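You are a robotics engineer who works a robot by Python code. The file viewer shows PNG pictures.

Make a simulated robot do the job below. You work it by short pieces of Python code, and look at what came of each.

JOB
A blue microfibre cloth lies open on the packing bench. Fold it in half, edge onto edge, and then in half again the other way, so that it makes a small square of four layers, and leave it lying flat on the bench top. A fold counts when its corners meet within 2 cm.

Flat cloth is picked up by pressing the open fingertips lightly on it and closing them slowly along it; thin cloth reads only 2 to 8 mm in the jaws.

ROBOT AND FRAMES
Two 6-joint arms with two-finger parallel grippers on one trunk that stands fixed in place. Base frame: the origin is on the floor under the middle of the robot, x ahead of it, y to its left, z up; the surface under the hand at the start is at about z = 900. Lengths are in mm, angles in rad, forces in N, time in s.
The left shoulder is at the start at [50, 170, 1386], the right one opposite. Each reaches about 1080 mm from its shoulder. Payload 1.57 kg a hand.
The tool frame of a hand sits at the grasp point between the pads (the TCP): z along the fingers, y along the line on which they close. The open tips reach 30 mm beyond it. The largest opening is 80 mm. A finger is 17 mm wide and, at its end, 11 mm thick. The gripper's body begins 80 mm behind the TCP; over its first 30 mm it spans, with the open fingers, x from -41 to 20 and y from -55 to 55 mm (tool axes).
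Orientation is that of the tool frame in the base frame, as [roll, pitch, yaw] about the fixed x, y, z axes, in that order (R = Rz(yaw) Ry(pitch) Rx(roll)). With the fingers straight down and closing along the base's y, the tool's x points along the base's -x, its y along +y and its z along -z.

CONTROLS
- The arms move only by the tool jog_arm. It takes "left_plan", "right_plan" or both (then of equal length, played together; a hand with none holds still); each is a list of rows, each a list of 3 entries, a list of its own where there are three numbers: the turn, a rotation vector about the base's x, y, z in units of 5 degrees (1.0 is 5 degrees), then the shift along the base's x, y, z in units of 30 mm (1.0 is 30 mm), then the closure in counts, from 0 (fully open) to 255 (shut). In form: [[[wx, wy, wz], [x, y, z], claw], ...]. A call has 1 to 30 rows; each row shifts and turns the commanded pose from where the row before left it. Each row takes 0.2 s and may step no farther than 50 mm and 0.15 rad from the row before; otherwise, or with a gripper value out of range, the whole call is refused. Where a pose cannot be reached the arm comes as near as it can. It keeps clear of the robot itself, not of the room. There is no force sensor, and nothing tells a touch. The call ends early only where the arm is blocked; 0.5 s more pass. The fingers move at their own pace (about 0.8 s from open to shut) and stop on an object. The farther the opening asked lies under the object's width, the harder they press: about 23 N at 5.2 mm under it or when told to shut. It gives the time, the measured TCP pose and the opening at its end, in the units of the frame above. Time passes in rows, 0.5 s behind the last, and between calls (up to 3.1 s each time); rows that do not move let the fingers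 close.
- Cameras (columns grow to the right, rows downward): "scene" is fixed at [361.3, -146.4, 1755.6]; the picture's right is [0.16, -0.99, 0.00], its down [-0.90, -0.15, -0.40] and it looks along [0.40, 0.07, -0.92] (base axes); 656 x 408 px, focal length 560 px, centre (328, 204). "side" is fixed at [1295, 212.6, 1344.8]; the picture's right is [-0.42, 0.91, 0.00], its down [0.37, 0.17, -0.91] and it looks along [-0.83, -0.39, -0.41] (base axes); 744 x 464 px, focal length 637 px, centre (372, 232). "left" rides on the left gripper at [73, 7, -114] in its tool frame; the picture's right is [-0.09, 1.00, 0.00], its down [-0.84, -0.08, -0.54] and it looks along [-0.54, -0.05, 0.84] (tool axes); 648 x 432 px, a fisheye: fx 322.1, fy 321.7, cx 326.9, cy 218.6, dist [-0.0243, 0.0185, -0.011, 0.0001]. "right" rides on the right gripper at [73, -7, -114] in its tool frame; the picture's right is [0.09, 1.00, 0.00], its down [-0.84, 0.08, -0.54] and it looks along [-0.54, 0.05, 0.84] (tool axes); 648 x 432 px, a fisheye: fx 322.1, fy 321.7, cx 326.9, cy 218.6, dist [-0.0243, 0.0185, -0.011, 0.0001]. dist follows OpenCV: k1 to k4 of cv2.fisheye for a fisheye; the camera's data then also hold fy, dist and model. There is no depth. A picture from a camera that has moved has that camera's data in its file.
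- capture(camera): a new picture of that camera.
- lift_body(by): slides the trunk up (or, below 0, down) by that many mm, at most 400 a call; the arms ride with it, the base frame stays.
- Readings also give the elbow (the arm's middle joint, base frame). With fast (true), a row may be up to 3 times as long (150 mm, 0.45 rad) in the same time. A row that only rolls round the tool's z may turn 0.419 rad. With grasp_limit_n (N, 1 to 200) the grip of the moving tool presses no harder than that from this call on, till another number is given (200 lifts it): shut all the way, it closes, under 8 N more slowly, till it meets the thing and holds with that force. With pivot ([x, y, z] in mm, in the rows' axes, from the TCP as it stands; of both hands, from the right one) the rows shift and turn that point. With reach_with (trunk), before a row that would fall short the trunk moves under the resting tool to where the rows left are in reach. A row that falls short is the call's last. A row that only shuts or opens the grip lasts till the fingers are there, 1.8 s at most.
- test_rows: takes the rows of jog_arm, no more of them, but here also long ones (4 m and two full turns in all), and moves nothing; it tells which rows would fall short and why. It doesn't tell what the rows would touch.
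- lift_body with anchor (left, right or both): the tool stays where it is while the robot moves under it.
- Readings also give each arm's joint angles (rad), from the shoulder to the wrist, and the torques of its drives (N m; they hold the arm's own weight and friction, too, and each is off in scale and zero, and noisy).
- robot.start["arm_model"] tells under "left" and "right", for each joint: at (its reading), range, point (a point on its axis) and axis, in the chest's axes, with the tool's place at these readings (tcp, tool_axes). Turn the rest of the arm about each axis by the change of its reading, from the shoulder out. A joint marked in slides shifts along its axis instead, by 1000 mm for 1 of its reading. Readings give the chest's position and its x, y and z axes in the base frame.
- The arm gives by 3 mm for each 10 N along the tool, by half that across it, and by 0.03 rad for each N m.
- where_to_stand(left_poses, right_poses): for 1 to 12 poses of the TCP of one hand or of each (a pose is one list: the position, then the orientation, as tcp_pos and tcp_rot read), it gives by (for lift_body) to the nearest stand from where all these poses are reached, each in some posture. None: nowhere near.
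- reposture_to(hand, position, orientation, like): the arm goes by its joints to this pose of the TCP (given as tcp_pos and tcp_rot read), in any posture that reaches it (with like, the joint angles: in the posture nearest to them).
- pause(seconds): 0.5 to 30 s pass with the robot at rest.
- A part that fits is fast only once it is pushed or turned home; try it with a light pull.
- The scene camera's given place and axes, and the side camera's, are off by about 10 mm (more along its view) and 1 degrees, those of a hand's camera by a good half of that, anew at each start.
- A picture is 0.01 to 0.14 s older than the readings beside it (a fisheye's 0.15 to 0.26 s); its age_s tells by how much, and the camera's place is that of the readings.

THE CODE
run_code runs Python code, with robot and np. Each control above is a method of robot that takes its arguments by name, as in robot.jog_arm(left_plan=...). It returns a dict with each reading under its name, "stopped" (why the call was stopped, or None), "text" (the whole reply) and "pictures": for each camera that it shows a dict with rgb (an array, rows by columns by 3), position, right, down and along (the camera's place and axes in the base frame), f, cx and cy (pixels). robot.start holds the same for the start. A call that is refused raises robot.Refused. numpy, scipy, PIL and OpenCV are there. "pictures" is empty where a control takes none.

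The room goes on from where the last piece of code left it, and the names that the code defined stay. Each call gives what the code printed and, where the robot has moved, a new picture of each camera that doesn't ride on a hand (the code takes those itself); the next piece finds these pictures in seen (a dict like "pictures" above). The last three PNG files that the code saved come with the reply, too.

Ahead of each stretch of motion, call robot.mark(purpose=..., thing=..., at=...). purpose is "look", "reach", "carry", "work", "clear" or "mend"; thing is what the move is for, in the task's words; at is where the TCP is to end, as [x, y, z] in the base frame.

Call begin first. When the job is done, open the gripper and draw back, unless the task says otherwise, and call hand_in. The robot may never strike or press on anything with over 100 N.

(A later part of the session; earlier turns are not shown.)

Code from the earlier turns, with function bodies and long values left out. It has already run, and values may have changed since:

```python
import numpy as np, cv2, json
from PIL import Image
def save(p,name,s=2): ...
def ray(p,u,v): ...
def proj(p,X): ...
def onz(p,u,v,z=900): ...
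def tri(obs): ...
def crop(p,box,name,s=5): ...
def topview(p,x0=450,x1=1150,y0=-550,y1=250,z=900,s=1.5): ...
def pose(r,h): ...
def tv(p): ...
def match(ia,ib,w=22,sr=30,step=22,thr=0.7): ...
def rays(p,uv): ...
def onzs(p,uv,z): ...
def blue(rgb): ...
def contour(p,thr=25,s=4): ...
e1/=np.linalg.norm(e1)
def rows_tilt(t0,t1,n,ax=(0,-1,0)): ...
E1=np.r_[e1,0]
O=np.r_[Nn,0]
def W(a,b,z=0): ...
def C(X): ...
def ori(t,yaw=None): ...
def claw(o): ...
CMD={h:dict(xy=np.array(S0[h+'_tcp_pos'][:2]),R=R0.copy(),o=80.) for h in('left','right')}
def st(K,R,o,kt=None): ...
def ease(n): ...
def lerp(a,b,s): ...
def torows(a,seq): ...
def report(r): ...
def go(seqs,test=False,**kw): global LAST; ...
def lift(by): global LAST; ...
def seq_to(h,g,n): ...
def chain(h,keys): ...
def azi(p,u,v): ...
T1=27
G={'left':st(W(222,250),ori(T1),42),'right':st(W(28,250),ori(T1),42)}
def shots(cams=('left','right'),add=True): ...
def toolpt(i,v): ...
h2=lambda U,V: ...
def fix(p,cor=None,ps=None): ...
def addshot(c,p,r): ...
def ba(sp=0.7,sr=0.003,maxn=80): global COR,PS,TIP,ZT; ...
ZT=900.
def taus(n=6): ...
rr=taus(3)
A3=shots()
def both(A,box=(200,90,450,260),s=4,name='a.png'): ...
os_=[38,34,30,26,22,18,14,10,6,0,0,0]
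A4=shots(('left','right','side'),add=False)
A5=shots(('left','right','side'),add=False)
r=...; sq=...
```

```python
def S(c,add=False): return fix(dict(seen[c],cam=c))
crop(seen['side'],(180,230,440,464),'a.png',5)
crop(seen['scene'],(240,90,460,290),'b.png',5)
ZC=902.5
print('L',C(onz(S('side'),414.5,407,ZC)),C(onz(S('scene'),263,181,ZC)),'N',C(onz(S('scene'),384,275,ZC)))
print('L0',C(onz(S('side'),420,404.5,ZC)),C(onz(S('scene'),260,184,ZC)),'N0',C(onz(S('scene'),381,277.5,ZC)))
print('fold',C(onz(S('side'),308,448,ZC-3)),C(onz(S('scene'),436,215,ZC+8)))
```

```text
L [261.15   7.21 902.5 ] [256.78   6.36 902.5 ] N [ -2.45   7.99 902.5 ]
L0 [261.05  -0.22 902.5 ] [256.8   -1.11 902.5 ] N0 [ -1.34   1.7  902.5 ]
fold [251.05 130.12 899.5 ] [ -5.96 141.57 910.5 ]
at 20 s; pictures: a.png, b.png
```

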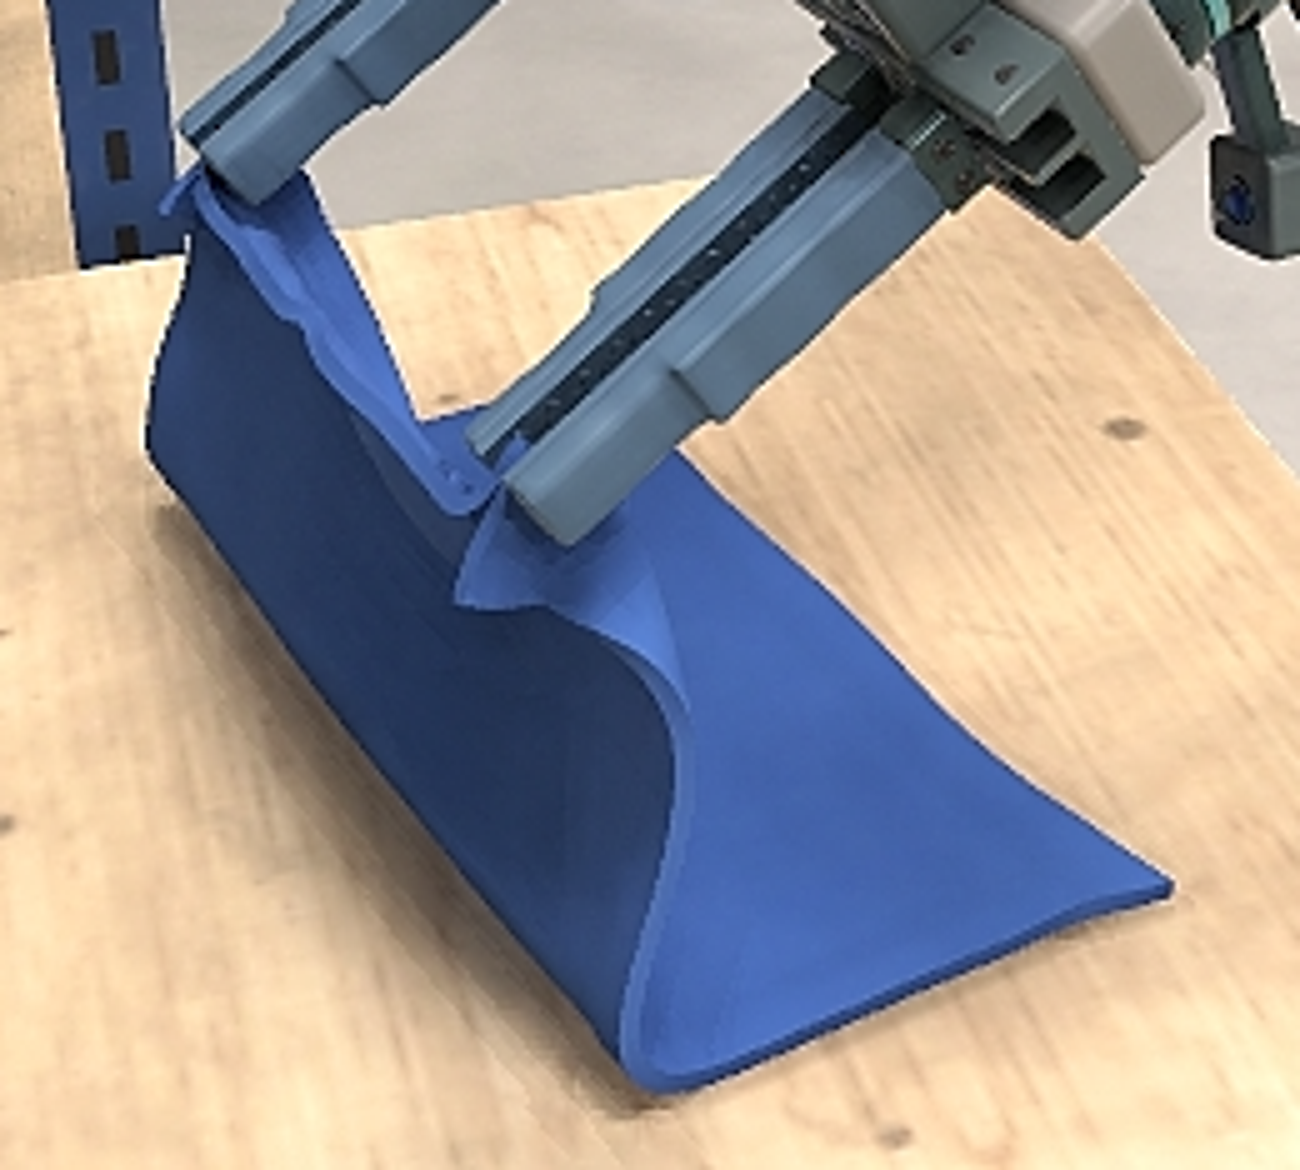

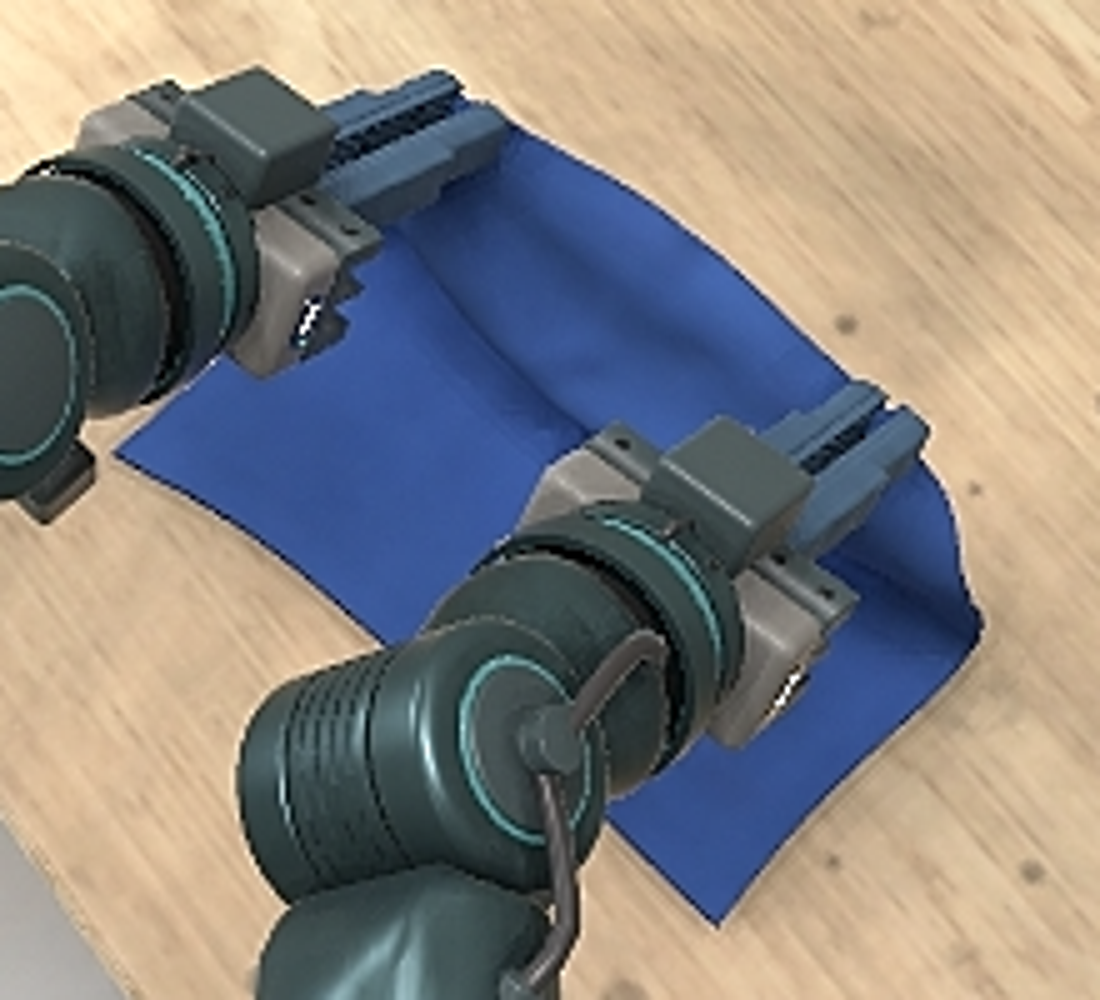

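```python
robot.mark(purpose='work',thing='first fold of the cloth',at=[*st(W(206,75),ori(58),0)['xy'],965])
r=go({h:seq_to(h,st(W(a,78),ori(58),0),7) for h,a in(('left',206),('right',45))})
A7=shots(('side',),add=False)
r=lift(-66)
A8=shots(('left','right','side'),add=False)
both(A8,box=(0,0,648,300),s=2)
crop(A7['side'],(180,264,460,464),'b.png',4)
crop(A8['side'],(180,264,460,464),'c.png',4)
```

```text
t 22.4 stopped None chest [0.4, 0.4, 1150.7]
left tcp [ 795.6  -47.6 1032.2] K(cloth frame) [ 206.93   77.26 1009.11] tilt 58.04 y_z -0.0008 open 7.6 dz_w -2.05 xy err [-0.16  1.2 ]
    q [-0.201, 0.0, 0.096, 0.101, 0.497, -0.646, -0.597] tau [0.22, -0.02, 0.21, 0.23, 0.3, 0.7, 0.0]
right tcp [ 711.1 -185.8 1033.6] K(cloth frame) [  44.98   76.83 1010.51] tilt 58.04 y_z -0.0024 open 4.5 dz_w -0.65 xy err [-1.03  0.58]
    q [-0.161, 0.0, 0.035, 0.073, -0.808, -0.869, 1.014] tau [0.2, -0.06, 0.02, 0.13, -0.48, 0.4, -0.02]
t 23.7 stopped None chest [1.0, 0.6, 1085.5]
left tcp [795.9 -47.  967.9] K(cloth frame) [207.57  77.09 944.7 ] tilt 57.75 y_z -0.0014 open 7.6 dz_w -0.22 xy err [0.14 1.8 ]
    q [-0.202, 0.0, 0.096, 0.101, 0.494, -0.648, -0.593] tau [-0.3, -0.02, 0.28, 0.28, 0.2, 0.57, 0.04]
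right tcp [ 711.6 -183.9  967.7] K(cloth frame) [ 46.8   76.2  944.55] tilt 57.87 y_z -0.0024 open 4.5 dz_w -0.79 xy err [-0.53  2.48]
    q [-0.162, 0.0, 0.035, 0.073, -0.803, -0.871, 1.012] tau [0.23, -0.06, 0.09, 0.25, -0.41, 0.36, -0.08]
at 24 s; pictures: scene, side, a.png, b.png, c.png
```

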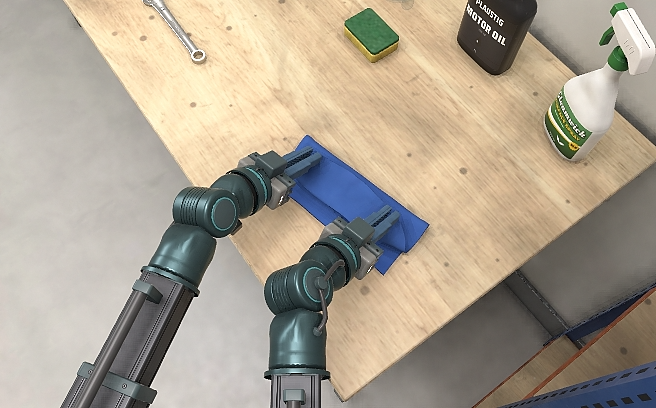

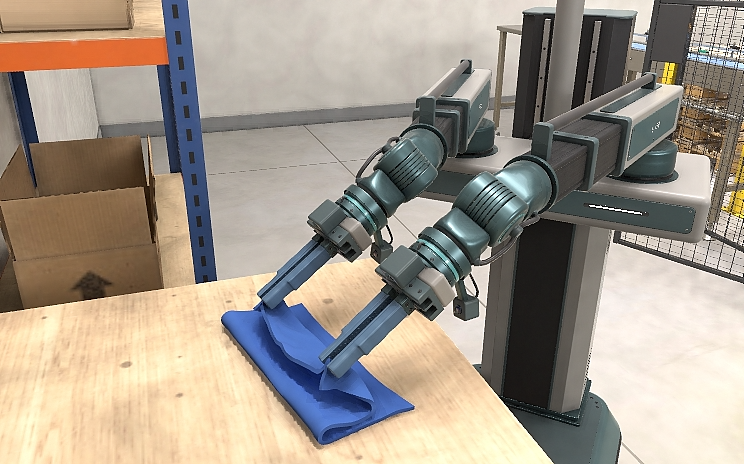

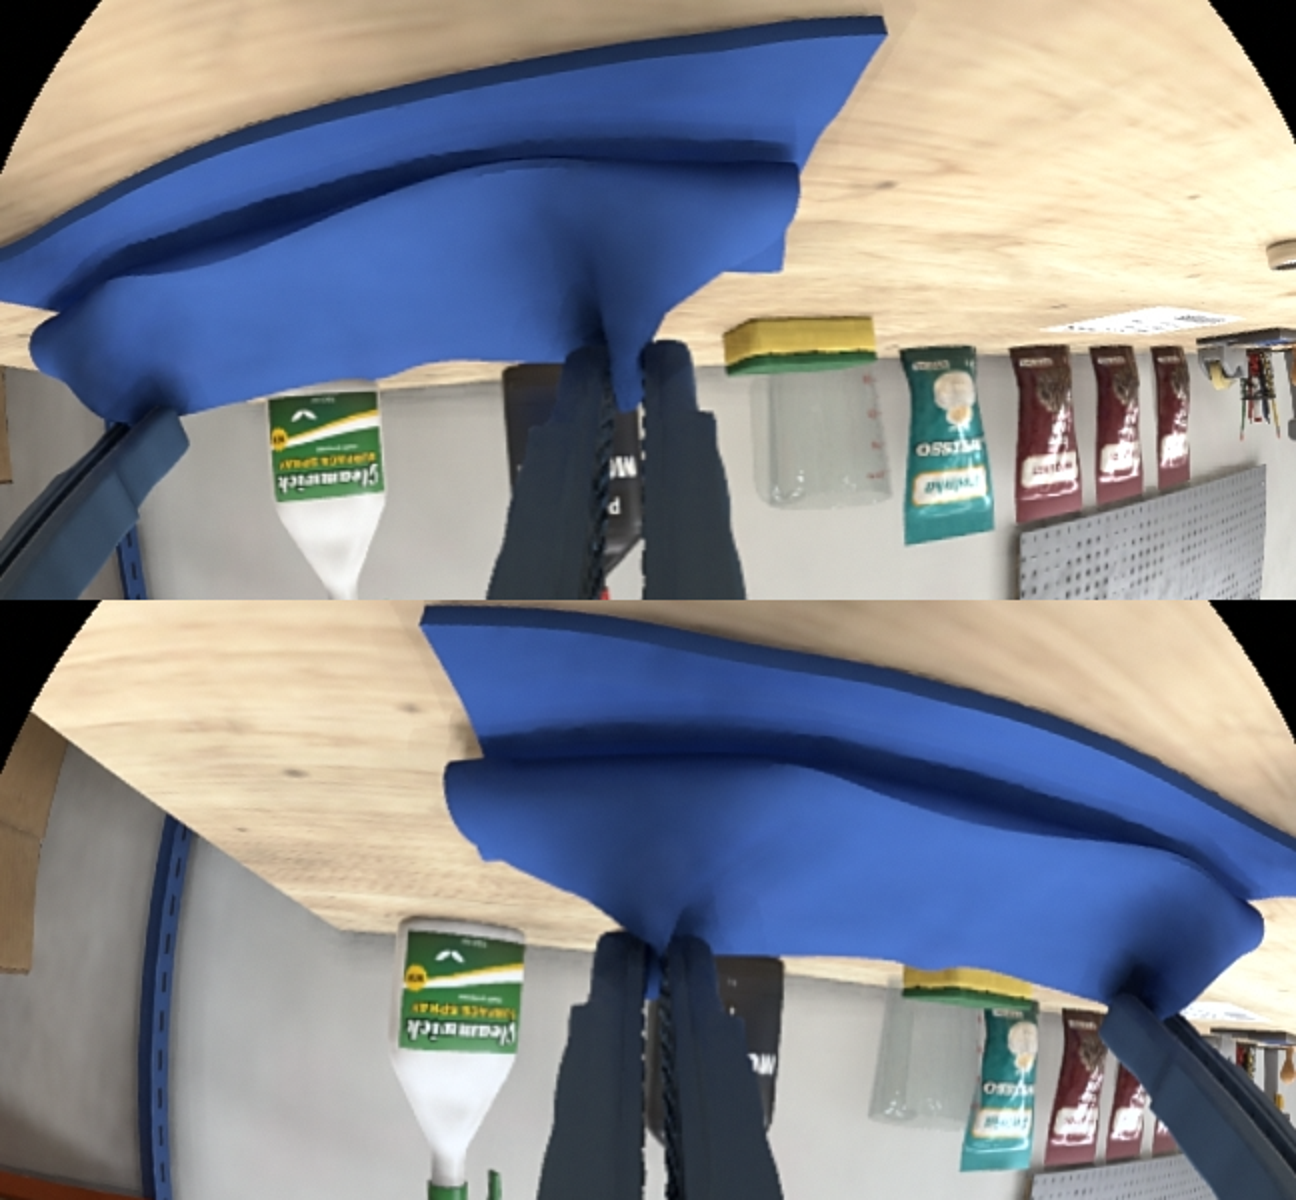

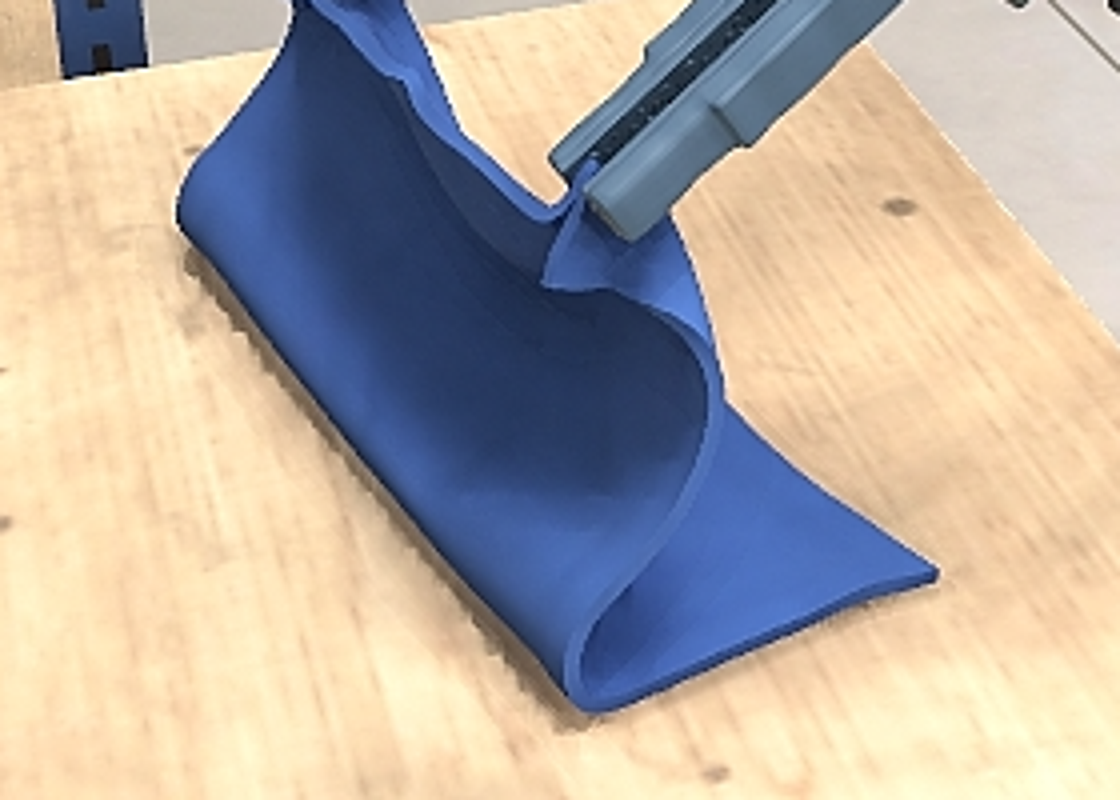

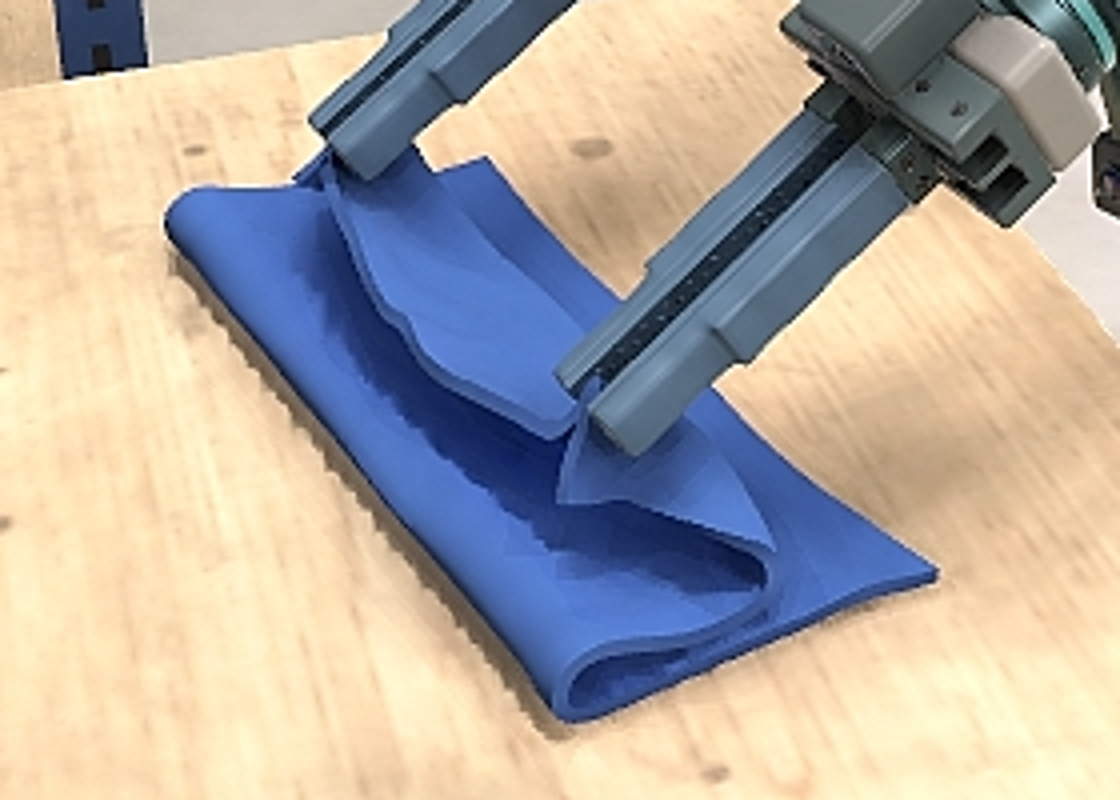

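```python
def on_e1(p,u,v,a):
    o,d=ray(p,u,v); t=(a-(o-O)@E1)/(d@E1); return C(o+d*t)
def prof(p,pts,org=(180,264),s=4,a=257):
    out=[]
    for q in pts:
        aa=q[2] if len(q)>2 else a
        out.append(on_e1(p,org[0]+(q[0]+.5)/s-.5,org[1]+(q[1]+.5)/s-.5,aa))
    out=np.array(out); out[:,2]-=ZT
    L=np.r_[0,np.cumsum(np.linalg.norm(np.diff(out,axis=0),axis=1))]
    print(np.c_[out,L].round(1)); return out
sd=S('side')
prof(sd,[(937,575,260),(860,597,256),(700,672,254),(600,713,254),(575,716,254),(561,700,254),(575,665,254),(620,645,254),(700,635,254),(760,605,254),(773,572,254),(755,545,252),(680,520,245),(620,497,235),(560,500,228)])
sc=S('scene')
crop(seen['scene'],(260,110,460,290),'b.png',6)
X=C(onzs(sc,contour(sc),ZT+14)); 
for a in range(0,260,25):
    m=abs(X[:,0]-a)<3
    if m.any(): print(a,X[m,1].max().round(1))
l8,r8=fix(A8['left']),fix(A8['right'])
print('L',C(onz(l8,*h2(886,33),ZT+4)),C(onz(l8,*h2(883,16),ZT)),'N',C(onz(r8,*h2(421,25),ZT+4)),C(onz(r8,*h2(425,6),ZT)))
```

```text
[[260.    7.1   3.2   0. ]
 [256.   29.5   3.1  22.7]
 [254.   78.   -0.6  71.4]
 [254.  107.4   0.3 100.8]
 [254.  114.4   2.8 108.3]
 [254.  118.2   9.7 116.1]
 [254.  114.   18.6 126. ]
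 [254.  101.2  18.9 138.8]
 [254.   77.9  11.3 163.3]
 [254.   59.7  12.6 181.5]
 [254.   55.8  21.5 191.1]
 [252.   60.   30.5 201.4]
 [245.   78.   41.4 223.5]
 [235.   89.6  46.9 239.8]
 [228.  102.9  47.  254.8]]
0 120.3
25 118.7
50 118.8
75 119.1
100 118.8
125 119.3
150 119.4
175 119.0
200 118.8
225 119.1
250 120.4
L [259.75  10.79 902.01] [260.16  10.88 898.01] N [ -2.04  12.68 902.01] [ -2.07  12.13 898.01]
at 24 s; pictures: b.png
```

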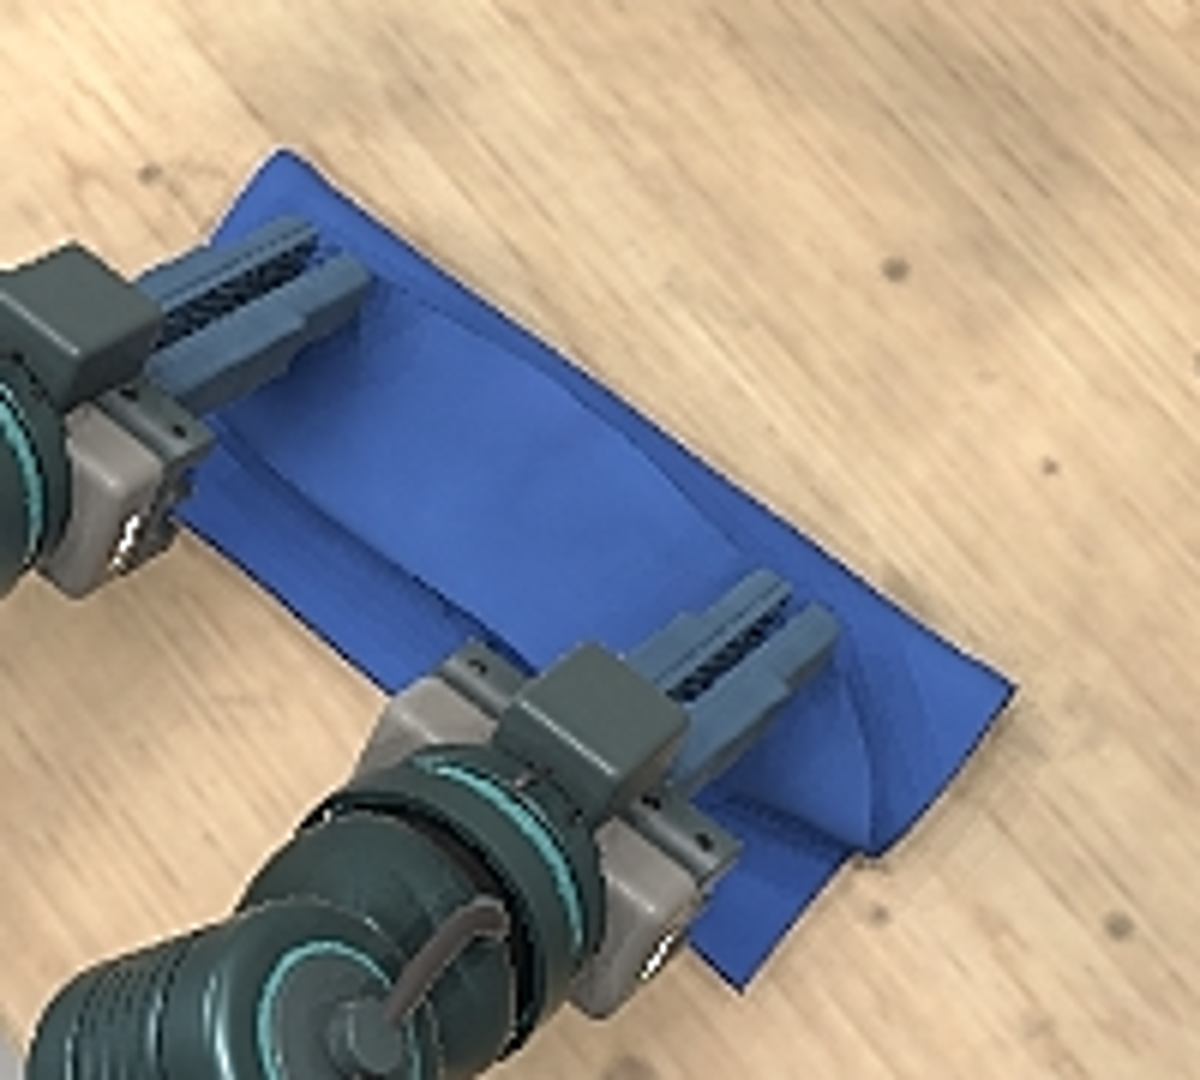

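```python
robot.mark(purpose='mend',thing='crease of the first fold',at=[*st(W(206,124),ori(58),0)['xy'],957])
r=lift(60)
r=go({h:seq_to(h,st(W(a,124),ori(58),0),6) for h,a in(('left',206),('right',45))})
A7=shots(('side',),add=False)
r=lift(-68)
A8=shots(('left','right','side','scene'),add=False)
crop(A7['side'],(180,264,460,464),'b.png',4)
crop(A8['side'],(180,264,460,464),'c.png',4)
def apex(p,z=14):
    sc=fix(p);X=C(onzs(sc,contour(sc),ZT+z))
    print('apex',[(a,round(float(X[abs(X[:,0]-a)<3,1].max()),1)) for a in range(0,260,25) if (abs(X[:,0]-a)<3).any()])
apex(A8['scene'])
```

```text
t 25.1 stopped None chest [1.0, -0.1, 1143.6]
left tcp [ 796.5  -47.1 1027.2] K(cloth frame) [ 207.8    77.77 1004.11] tilt 58.04 y_z -0.0014 open 7.6 dz_w 0.05 xy err [0.74 1.7 ]
    q [-0.202, 0.0, 0.096, 0.103, 0.497, -0.646, -0.597] tau [0.21, -0.03, -0.45, -0.39, 0.38, 0.76, -0.05]
right tcp [ 711.6 -185.5 1027.4] K(cloth frame) [  45.4    77.08 1004.29] tilt 57.98 y_z -0.0030 open 4.5 dz_w 0.43 xy err [-0.53  0.88]
    q [-0.162, 0.0, 0.035, 0.073, -0.806, -0.871, 1.014] tau [0.14, -0.05, -0.48, -0.72, -0.57, 0.48, 0.04]
t 26.9 stopped None chest [1.0, -0.2, 1143.6]
left tcp [ 834.9  -70.7 1027.5] K(cloth frame) [ 207.52  122.84 1004.41] tilt 58.04 y_z -0.0008 open 7.6 dz_w 0.35 xy err [-0.16  1.99]
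    q [-0.225, 0.0, 0.117, 0.124, 0.469, -0.634, -0.562] tau [0.46, -0.03, -0.22, -0.22, 0.31, 0.71, -0.04]
right tcp [ 749.8 -209.9 1027.4] K(cloth frame) [  44.44  122.37 1004.27] tilt 57.93 y_z -0.0030 open 4.5 dz_w 0.62 xy err [-1.64  0.37]
    q [-0.106, 0.0, 0.052, 0.091, -0.771, -0.831, 0.962] tau [-0.1, -0.05, -0.38, -0.6, -0.52, 0.44, 0.03]
t 28.6 stopped None chest [0.7, -0.8, 1077.3]
left tcp [833.9 -71.2 960.3] K(cloth frame) [206.57 122.25 937.21] tilt 58.04 y_z -0.0008 open 7.6 dz_w -0.55 xy err [-1.16  1.49]
    q [-0.227, 0.0, 0.117, 0.124, 0.468, -0.634, -0.56] tau [-0.32, -0.02, 0.31, 0.44, 0.17, 0.58, 0.04]
right tcp [ 750.6 -208.7  959.1] K(cloth frame) [ 45.88 122.43 935.97] tilt 57.93 y_z -0.0030 open 4.5 dz_w -1.38 xy err [-0.84  1.57]
    q [-0.106, 0.0, 0.052, 0.091, -0.77, -0.833, 0.962] tau [0.15, -0.06, 0.09, 0.3, -0.38, 0.4, -0.07]
apex [(0, 141.9), (25, 140.4), (50, 148.8), (75, 148.4), (100, 151.7), (125, 154.2), (150, 154.4), (175, 151.8), (200, 149.8), (225, 147.5), (250, 142.1)]
at 29 s; pictures: scene, side, b.png, c.png
```

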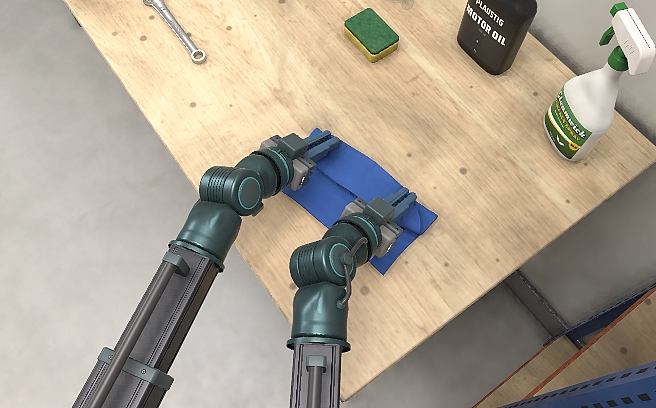

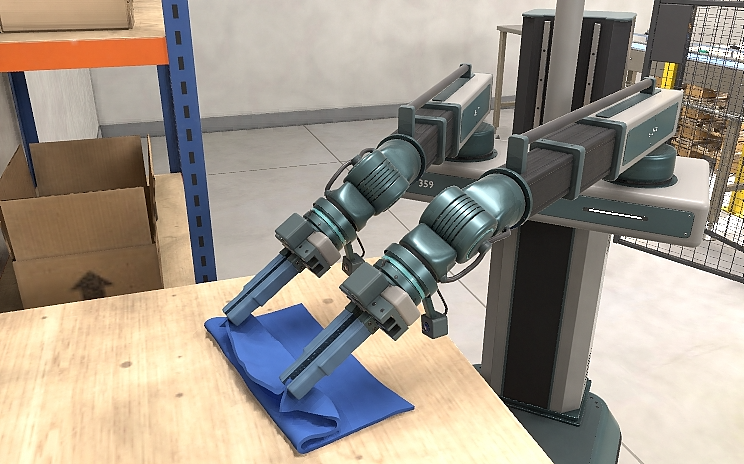

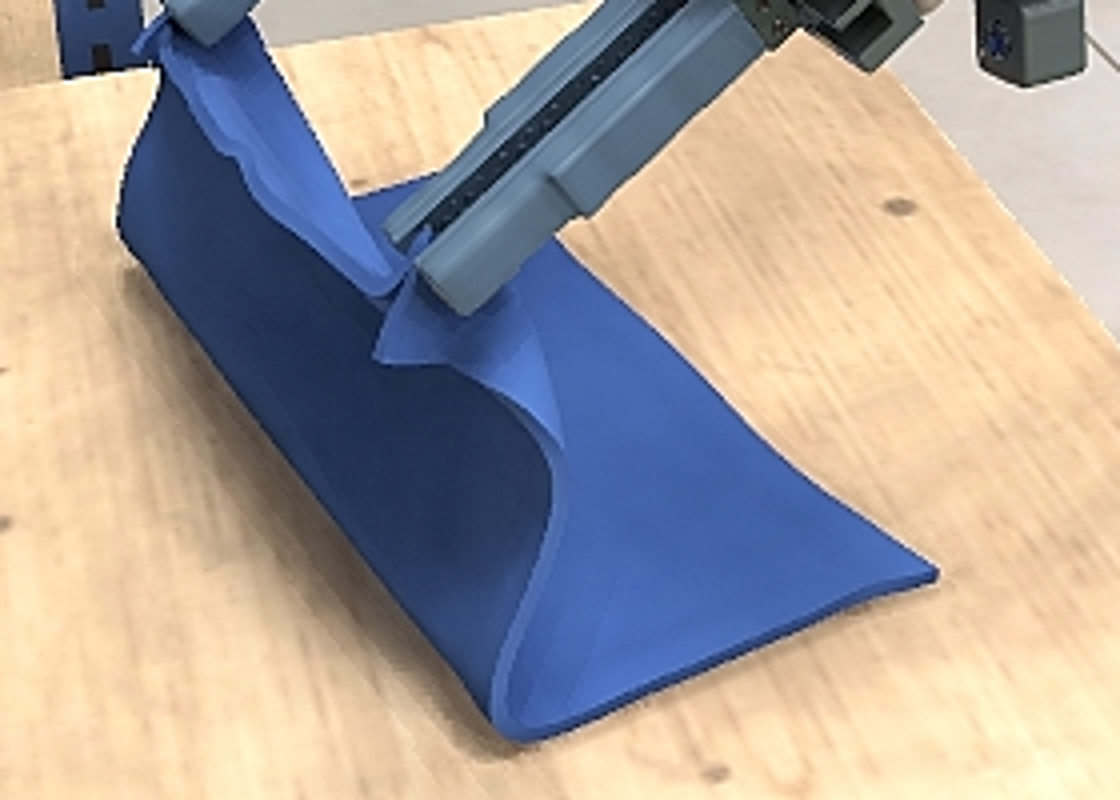

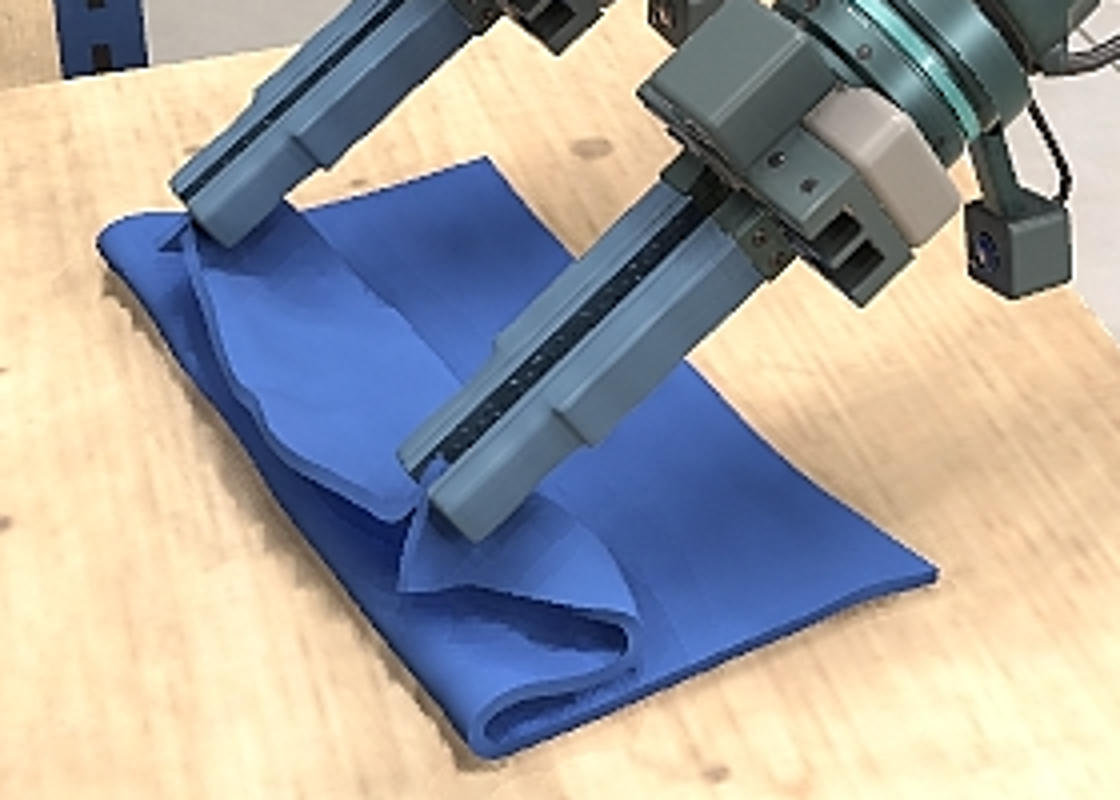

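```python
robot.mark(purpose='work',thing='first fold of the cloth',at=[*st(W(206,66),ori(58),0)['xy'],960])
r=go({h:seq_to(h,st(W(a,66),ori(58),0),10) for h,a in(('left',206),('right',45))})
A8=shots(('left','right','side','scene'),add=False)
crop(A8['side'],(180,264,460,464),'c.png',4)
crop(A8['scene'],(260,110,460,290),'b.png',5)
apex(A8['scene'])
```

```text
t 31.1 stopped None chest [0.6, -0.7, 1077.3]
left tcp [786.2 -41.4 958.8] K(cloth frame) [207.3   65.98 935.69] tilt 57.98 y_z -0.0014 open 7.6 dz_w -1.86 xy err [0.7  1.17]
    q [-0.195, 0.0, 0.089, 0.096, 0.504, -0.649, -0.606] tau [-0.3, -0.02, 0.38, 0.41, 0.4, 0.73, -0.06]
right tcp [ 701.1 -179.5  959.9] K(cloth frame) [ 45.12  64.97 936.77] tilt 57.93 y_z -0.0030 open 4.5 dz_w -0.58 xy err [-0.78  0.65]
    q [-0.176, 0.0, 0.03, 0.068, -0.813, -0.881, 1.026] tau [-0.02, -0.05, -0.25, 0.3, -0.47, 0.43, -0.02]
apex [(0, 135.7), (25, 135.5), (50, 137.4), (75, 138.2), (100, 138.9), (125, 139.4), (150, 139.3), (175, 139.0), (200, 138.8), (225, 138.2), (250, 138.3)]
at 31 s; pictures: scene, side, c.png, b.png
```

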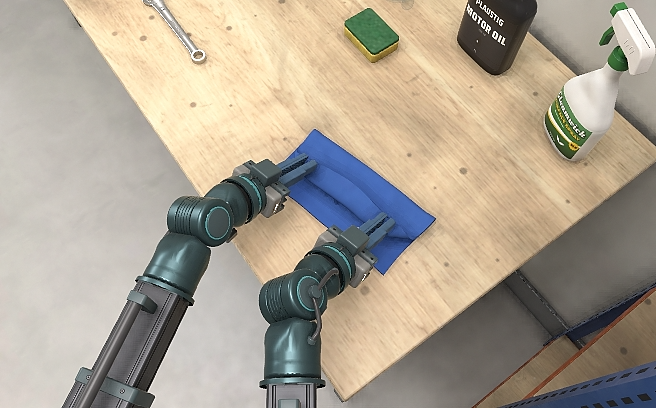

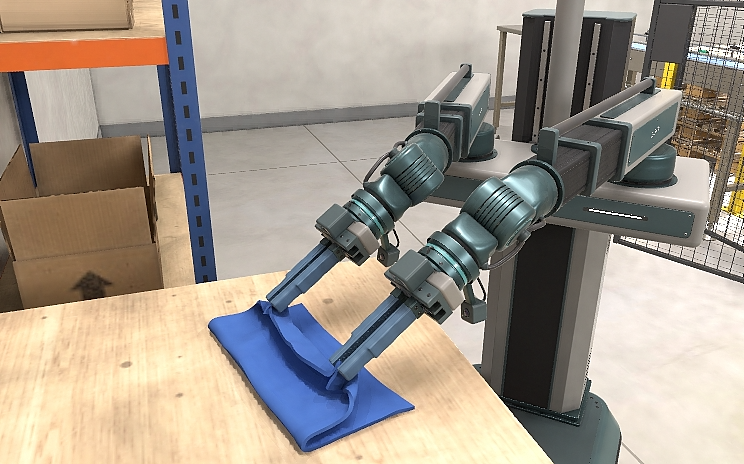

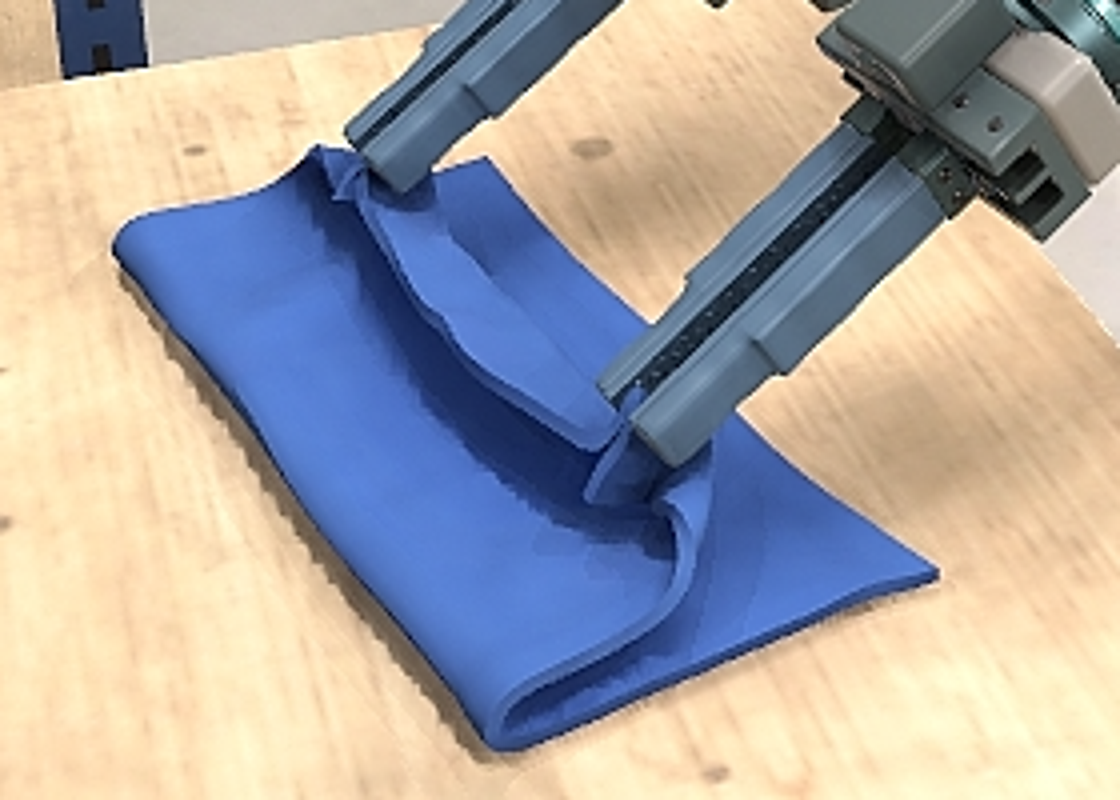

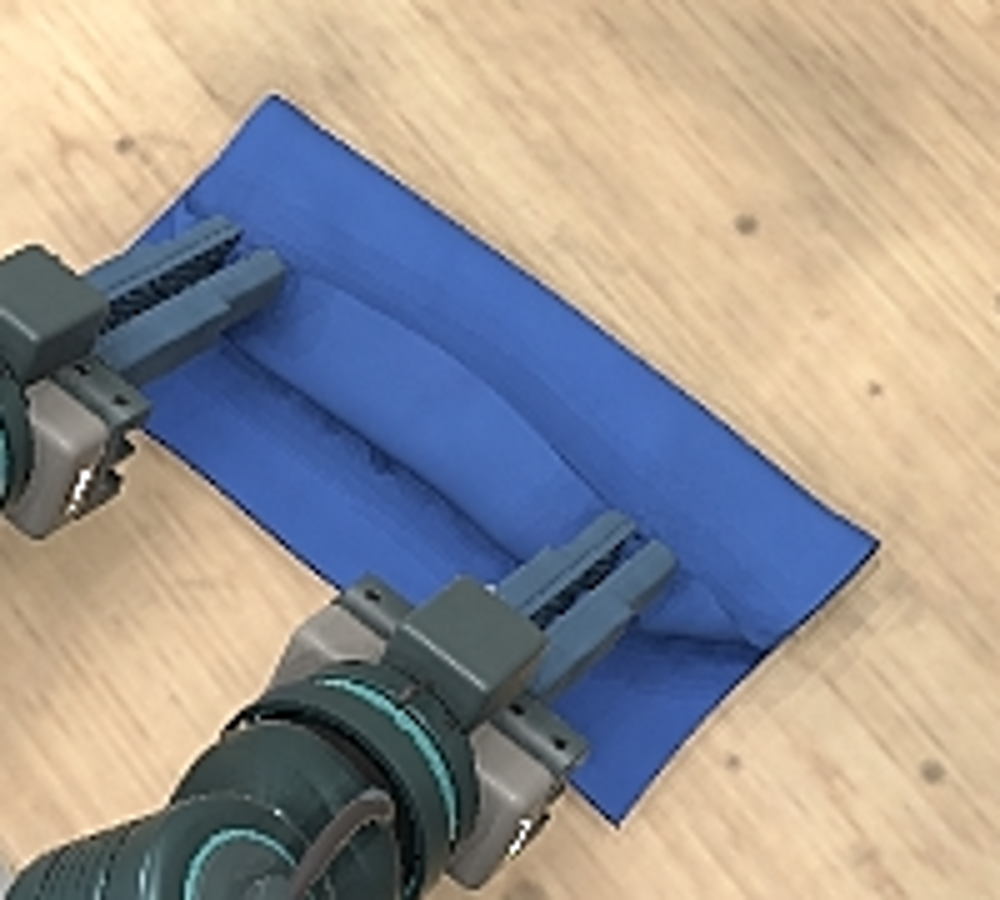

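```python
robot.mark(purpose='work',thing='first fold of the cloth',at=[*st(W(206,57),ori(58),0)['xy'],960])
r=go({h:seq_to(h,st(W(a,b),ori(58),0),3) for h,a,b in(('left',206,56),('right',45,60))})
A8=shots(('side','scene'),add=False); apex(A8['scene'])
robot.mark(purpose='clear',thing='far edge of the cloth',at=[*st(W(222,-18),ori(58),0)['xy'],960])
sq={}
for h,a,b,sg in(('left',206,56,1),('right',45,60,-1)):
    q=[st(W(a+sg*d,b),ori(58),o) for d,o in((0,14),(0,22),(3,30),(7,36),(11,42),(15,42))]
    q+=[st(W(a+sg*16,b+(-18-b)*s),ori(58),42) for s in ease(10)]
    sq[h]=q
r=go(sq)
A9=shots(('left','right','side','scene'),add=False)
both(A9,box=(0,0,648,300),s=2)
crop(A9['side'],(180,264,460,464),'c.png',4)
crop(A9['scene'],(240,110,460,290),'b.png',5)
apex(A9['scene'])
```

```text
t 32.1 stopped None chest [0.6, -0.7, 1077.3]
left tcp [776.9 -36.  960.5] K(cloth frame) [207.11  55.25 937.41] tilt 58.04 y_z -0.0008 open 7.6 dz_w -0.35 xy err [-0.06  1.38]
    q [-0.19, 0.0, 0.086, 0.091, 0.511, -0.653, -0.614] tau [0.2, -0.02, 0.13, 0.15, 0.28, 0.67, -0.01]
right tcp [ 696.1 -174.8  958.5] K(cloth frame) [ 46.49  58.21 935.33] tilt 57.81 y_z -0.0035 open 4.5 dz_w -1.61 xy err [-0.65  2.23]
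    q [-0.185, 0.0, 0.028, 0.066, -0.815, -0.888, 1.033] tau [0.49, -0.06, -0.35, -0.54, -0.41, 0.45, -0.08]
apex [(0, 133.8), (25, 133.8), (50, 134.6), (75, 135.3), (100, 135.6), (125, 136.3), (150, 136.8), (175, 136.6), (200, 135.5), (225, 134.5), (250, 134.6)]
t 36.4 stopped None chest [1.3, 0.1, 1076.0]
left tcp [722.4  16.1 959.1] K(cloth frame) [223.44 -18.31 936.07] tilt 58.21 y_z 0.0029 open 41.6 dz_w -1.01 xy err [0.37 1.37]
    q [-0.11, 0.0, 0.054, 0.061, 0.597, -0.691, -0.726] tau [0.32, -0.03, 0.14, -0.18, 0.31, 0.54, 0.04]
right tcp [ 620.8 -148.6  960.6] K(cloth frame) [ 29.77 -19.59 937.57] tilt 58.21 y_z -0.0061 open 41.9 dz_w 0.48 xy err [-0.99  1.6 ]
    q [-0.281, 0.0, 0.002, 0.024, -0.873, -0.96, 1.115] tau [-0.14, -0.06, -0.09, -0.06, -0.57, 0.28, 0.01]
apex [(0, 135.4), (25, 134.6), (50, 135.3), (75, 135.3), (100, 135.3), (125, 136.1), (150, 136.8), (175, 136.6), (200, 135.9), (225, 135.7), (250, 136.3)]
at 36 s; pictures: scene, side, a.png, c.png, b.png
```

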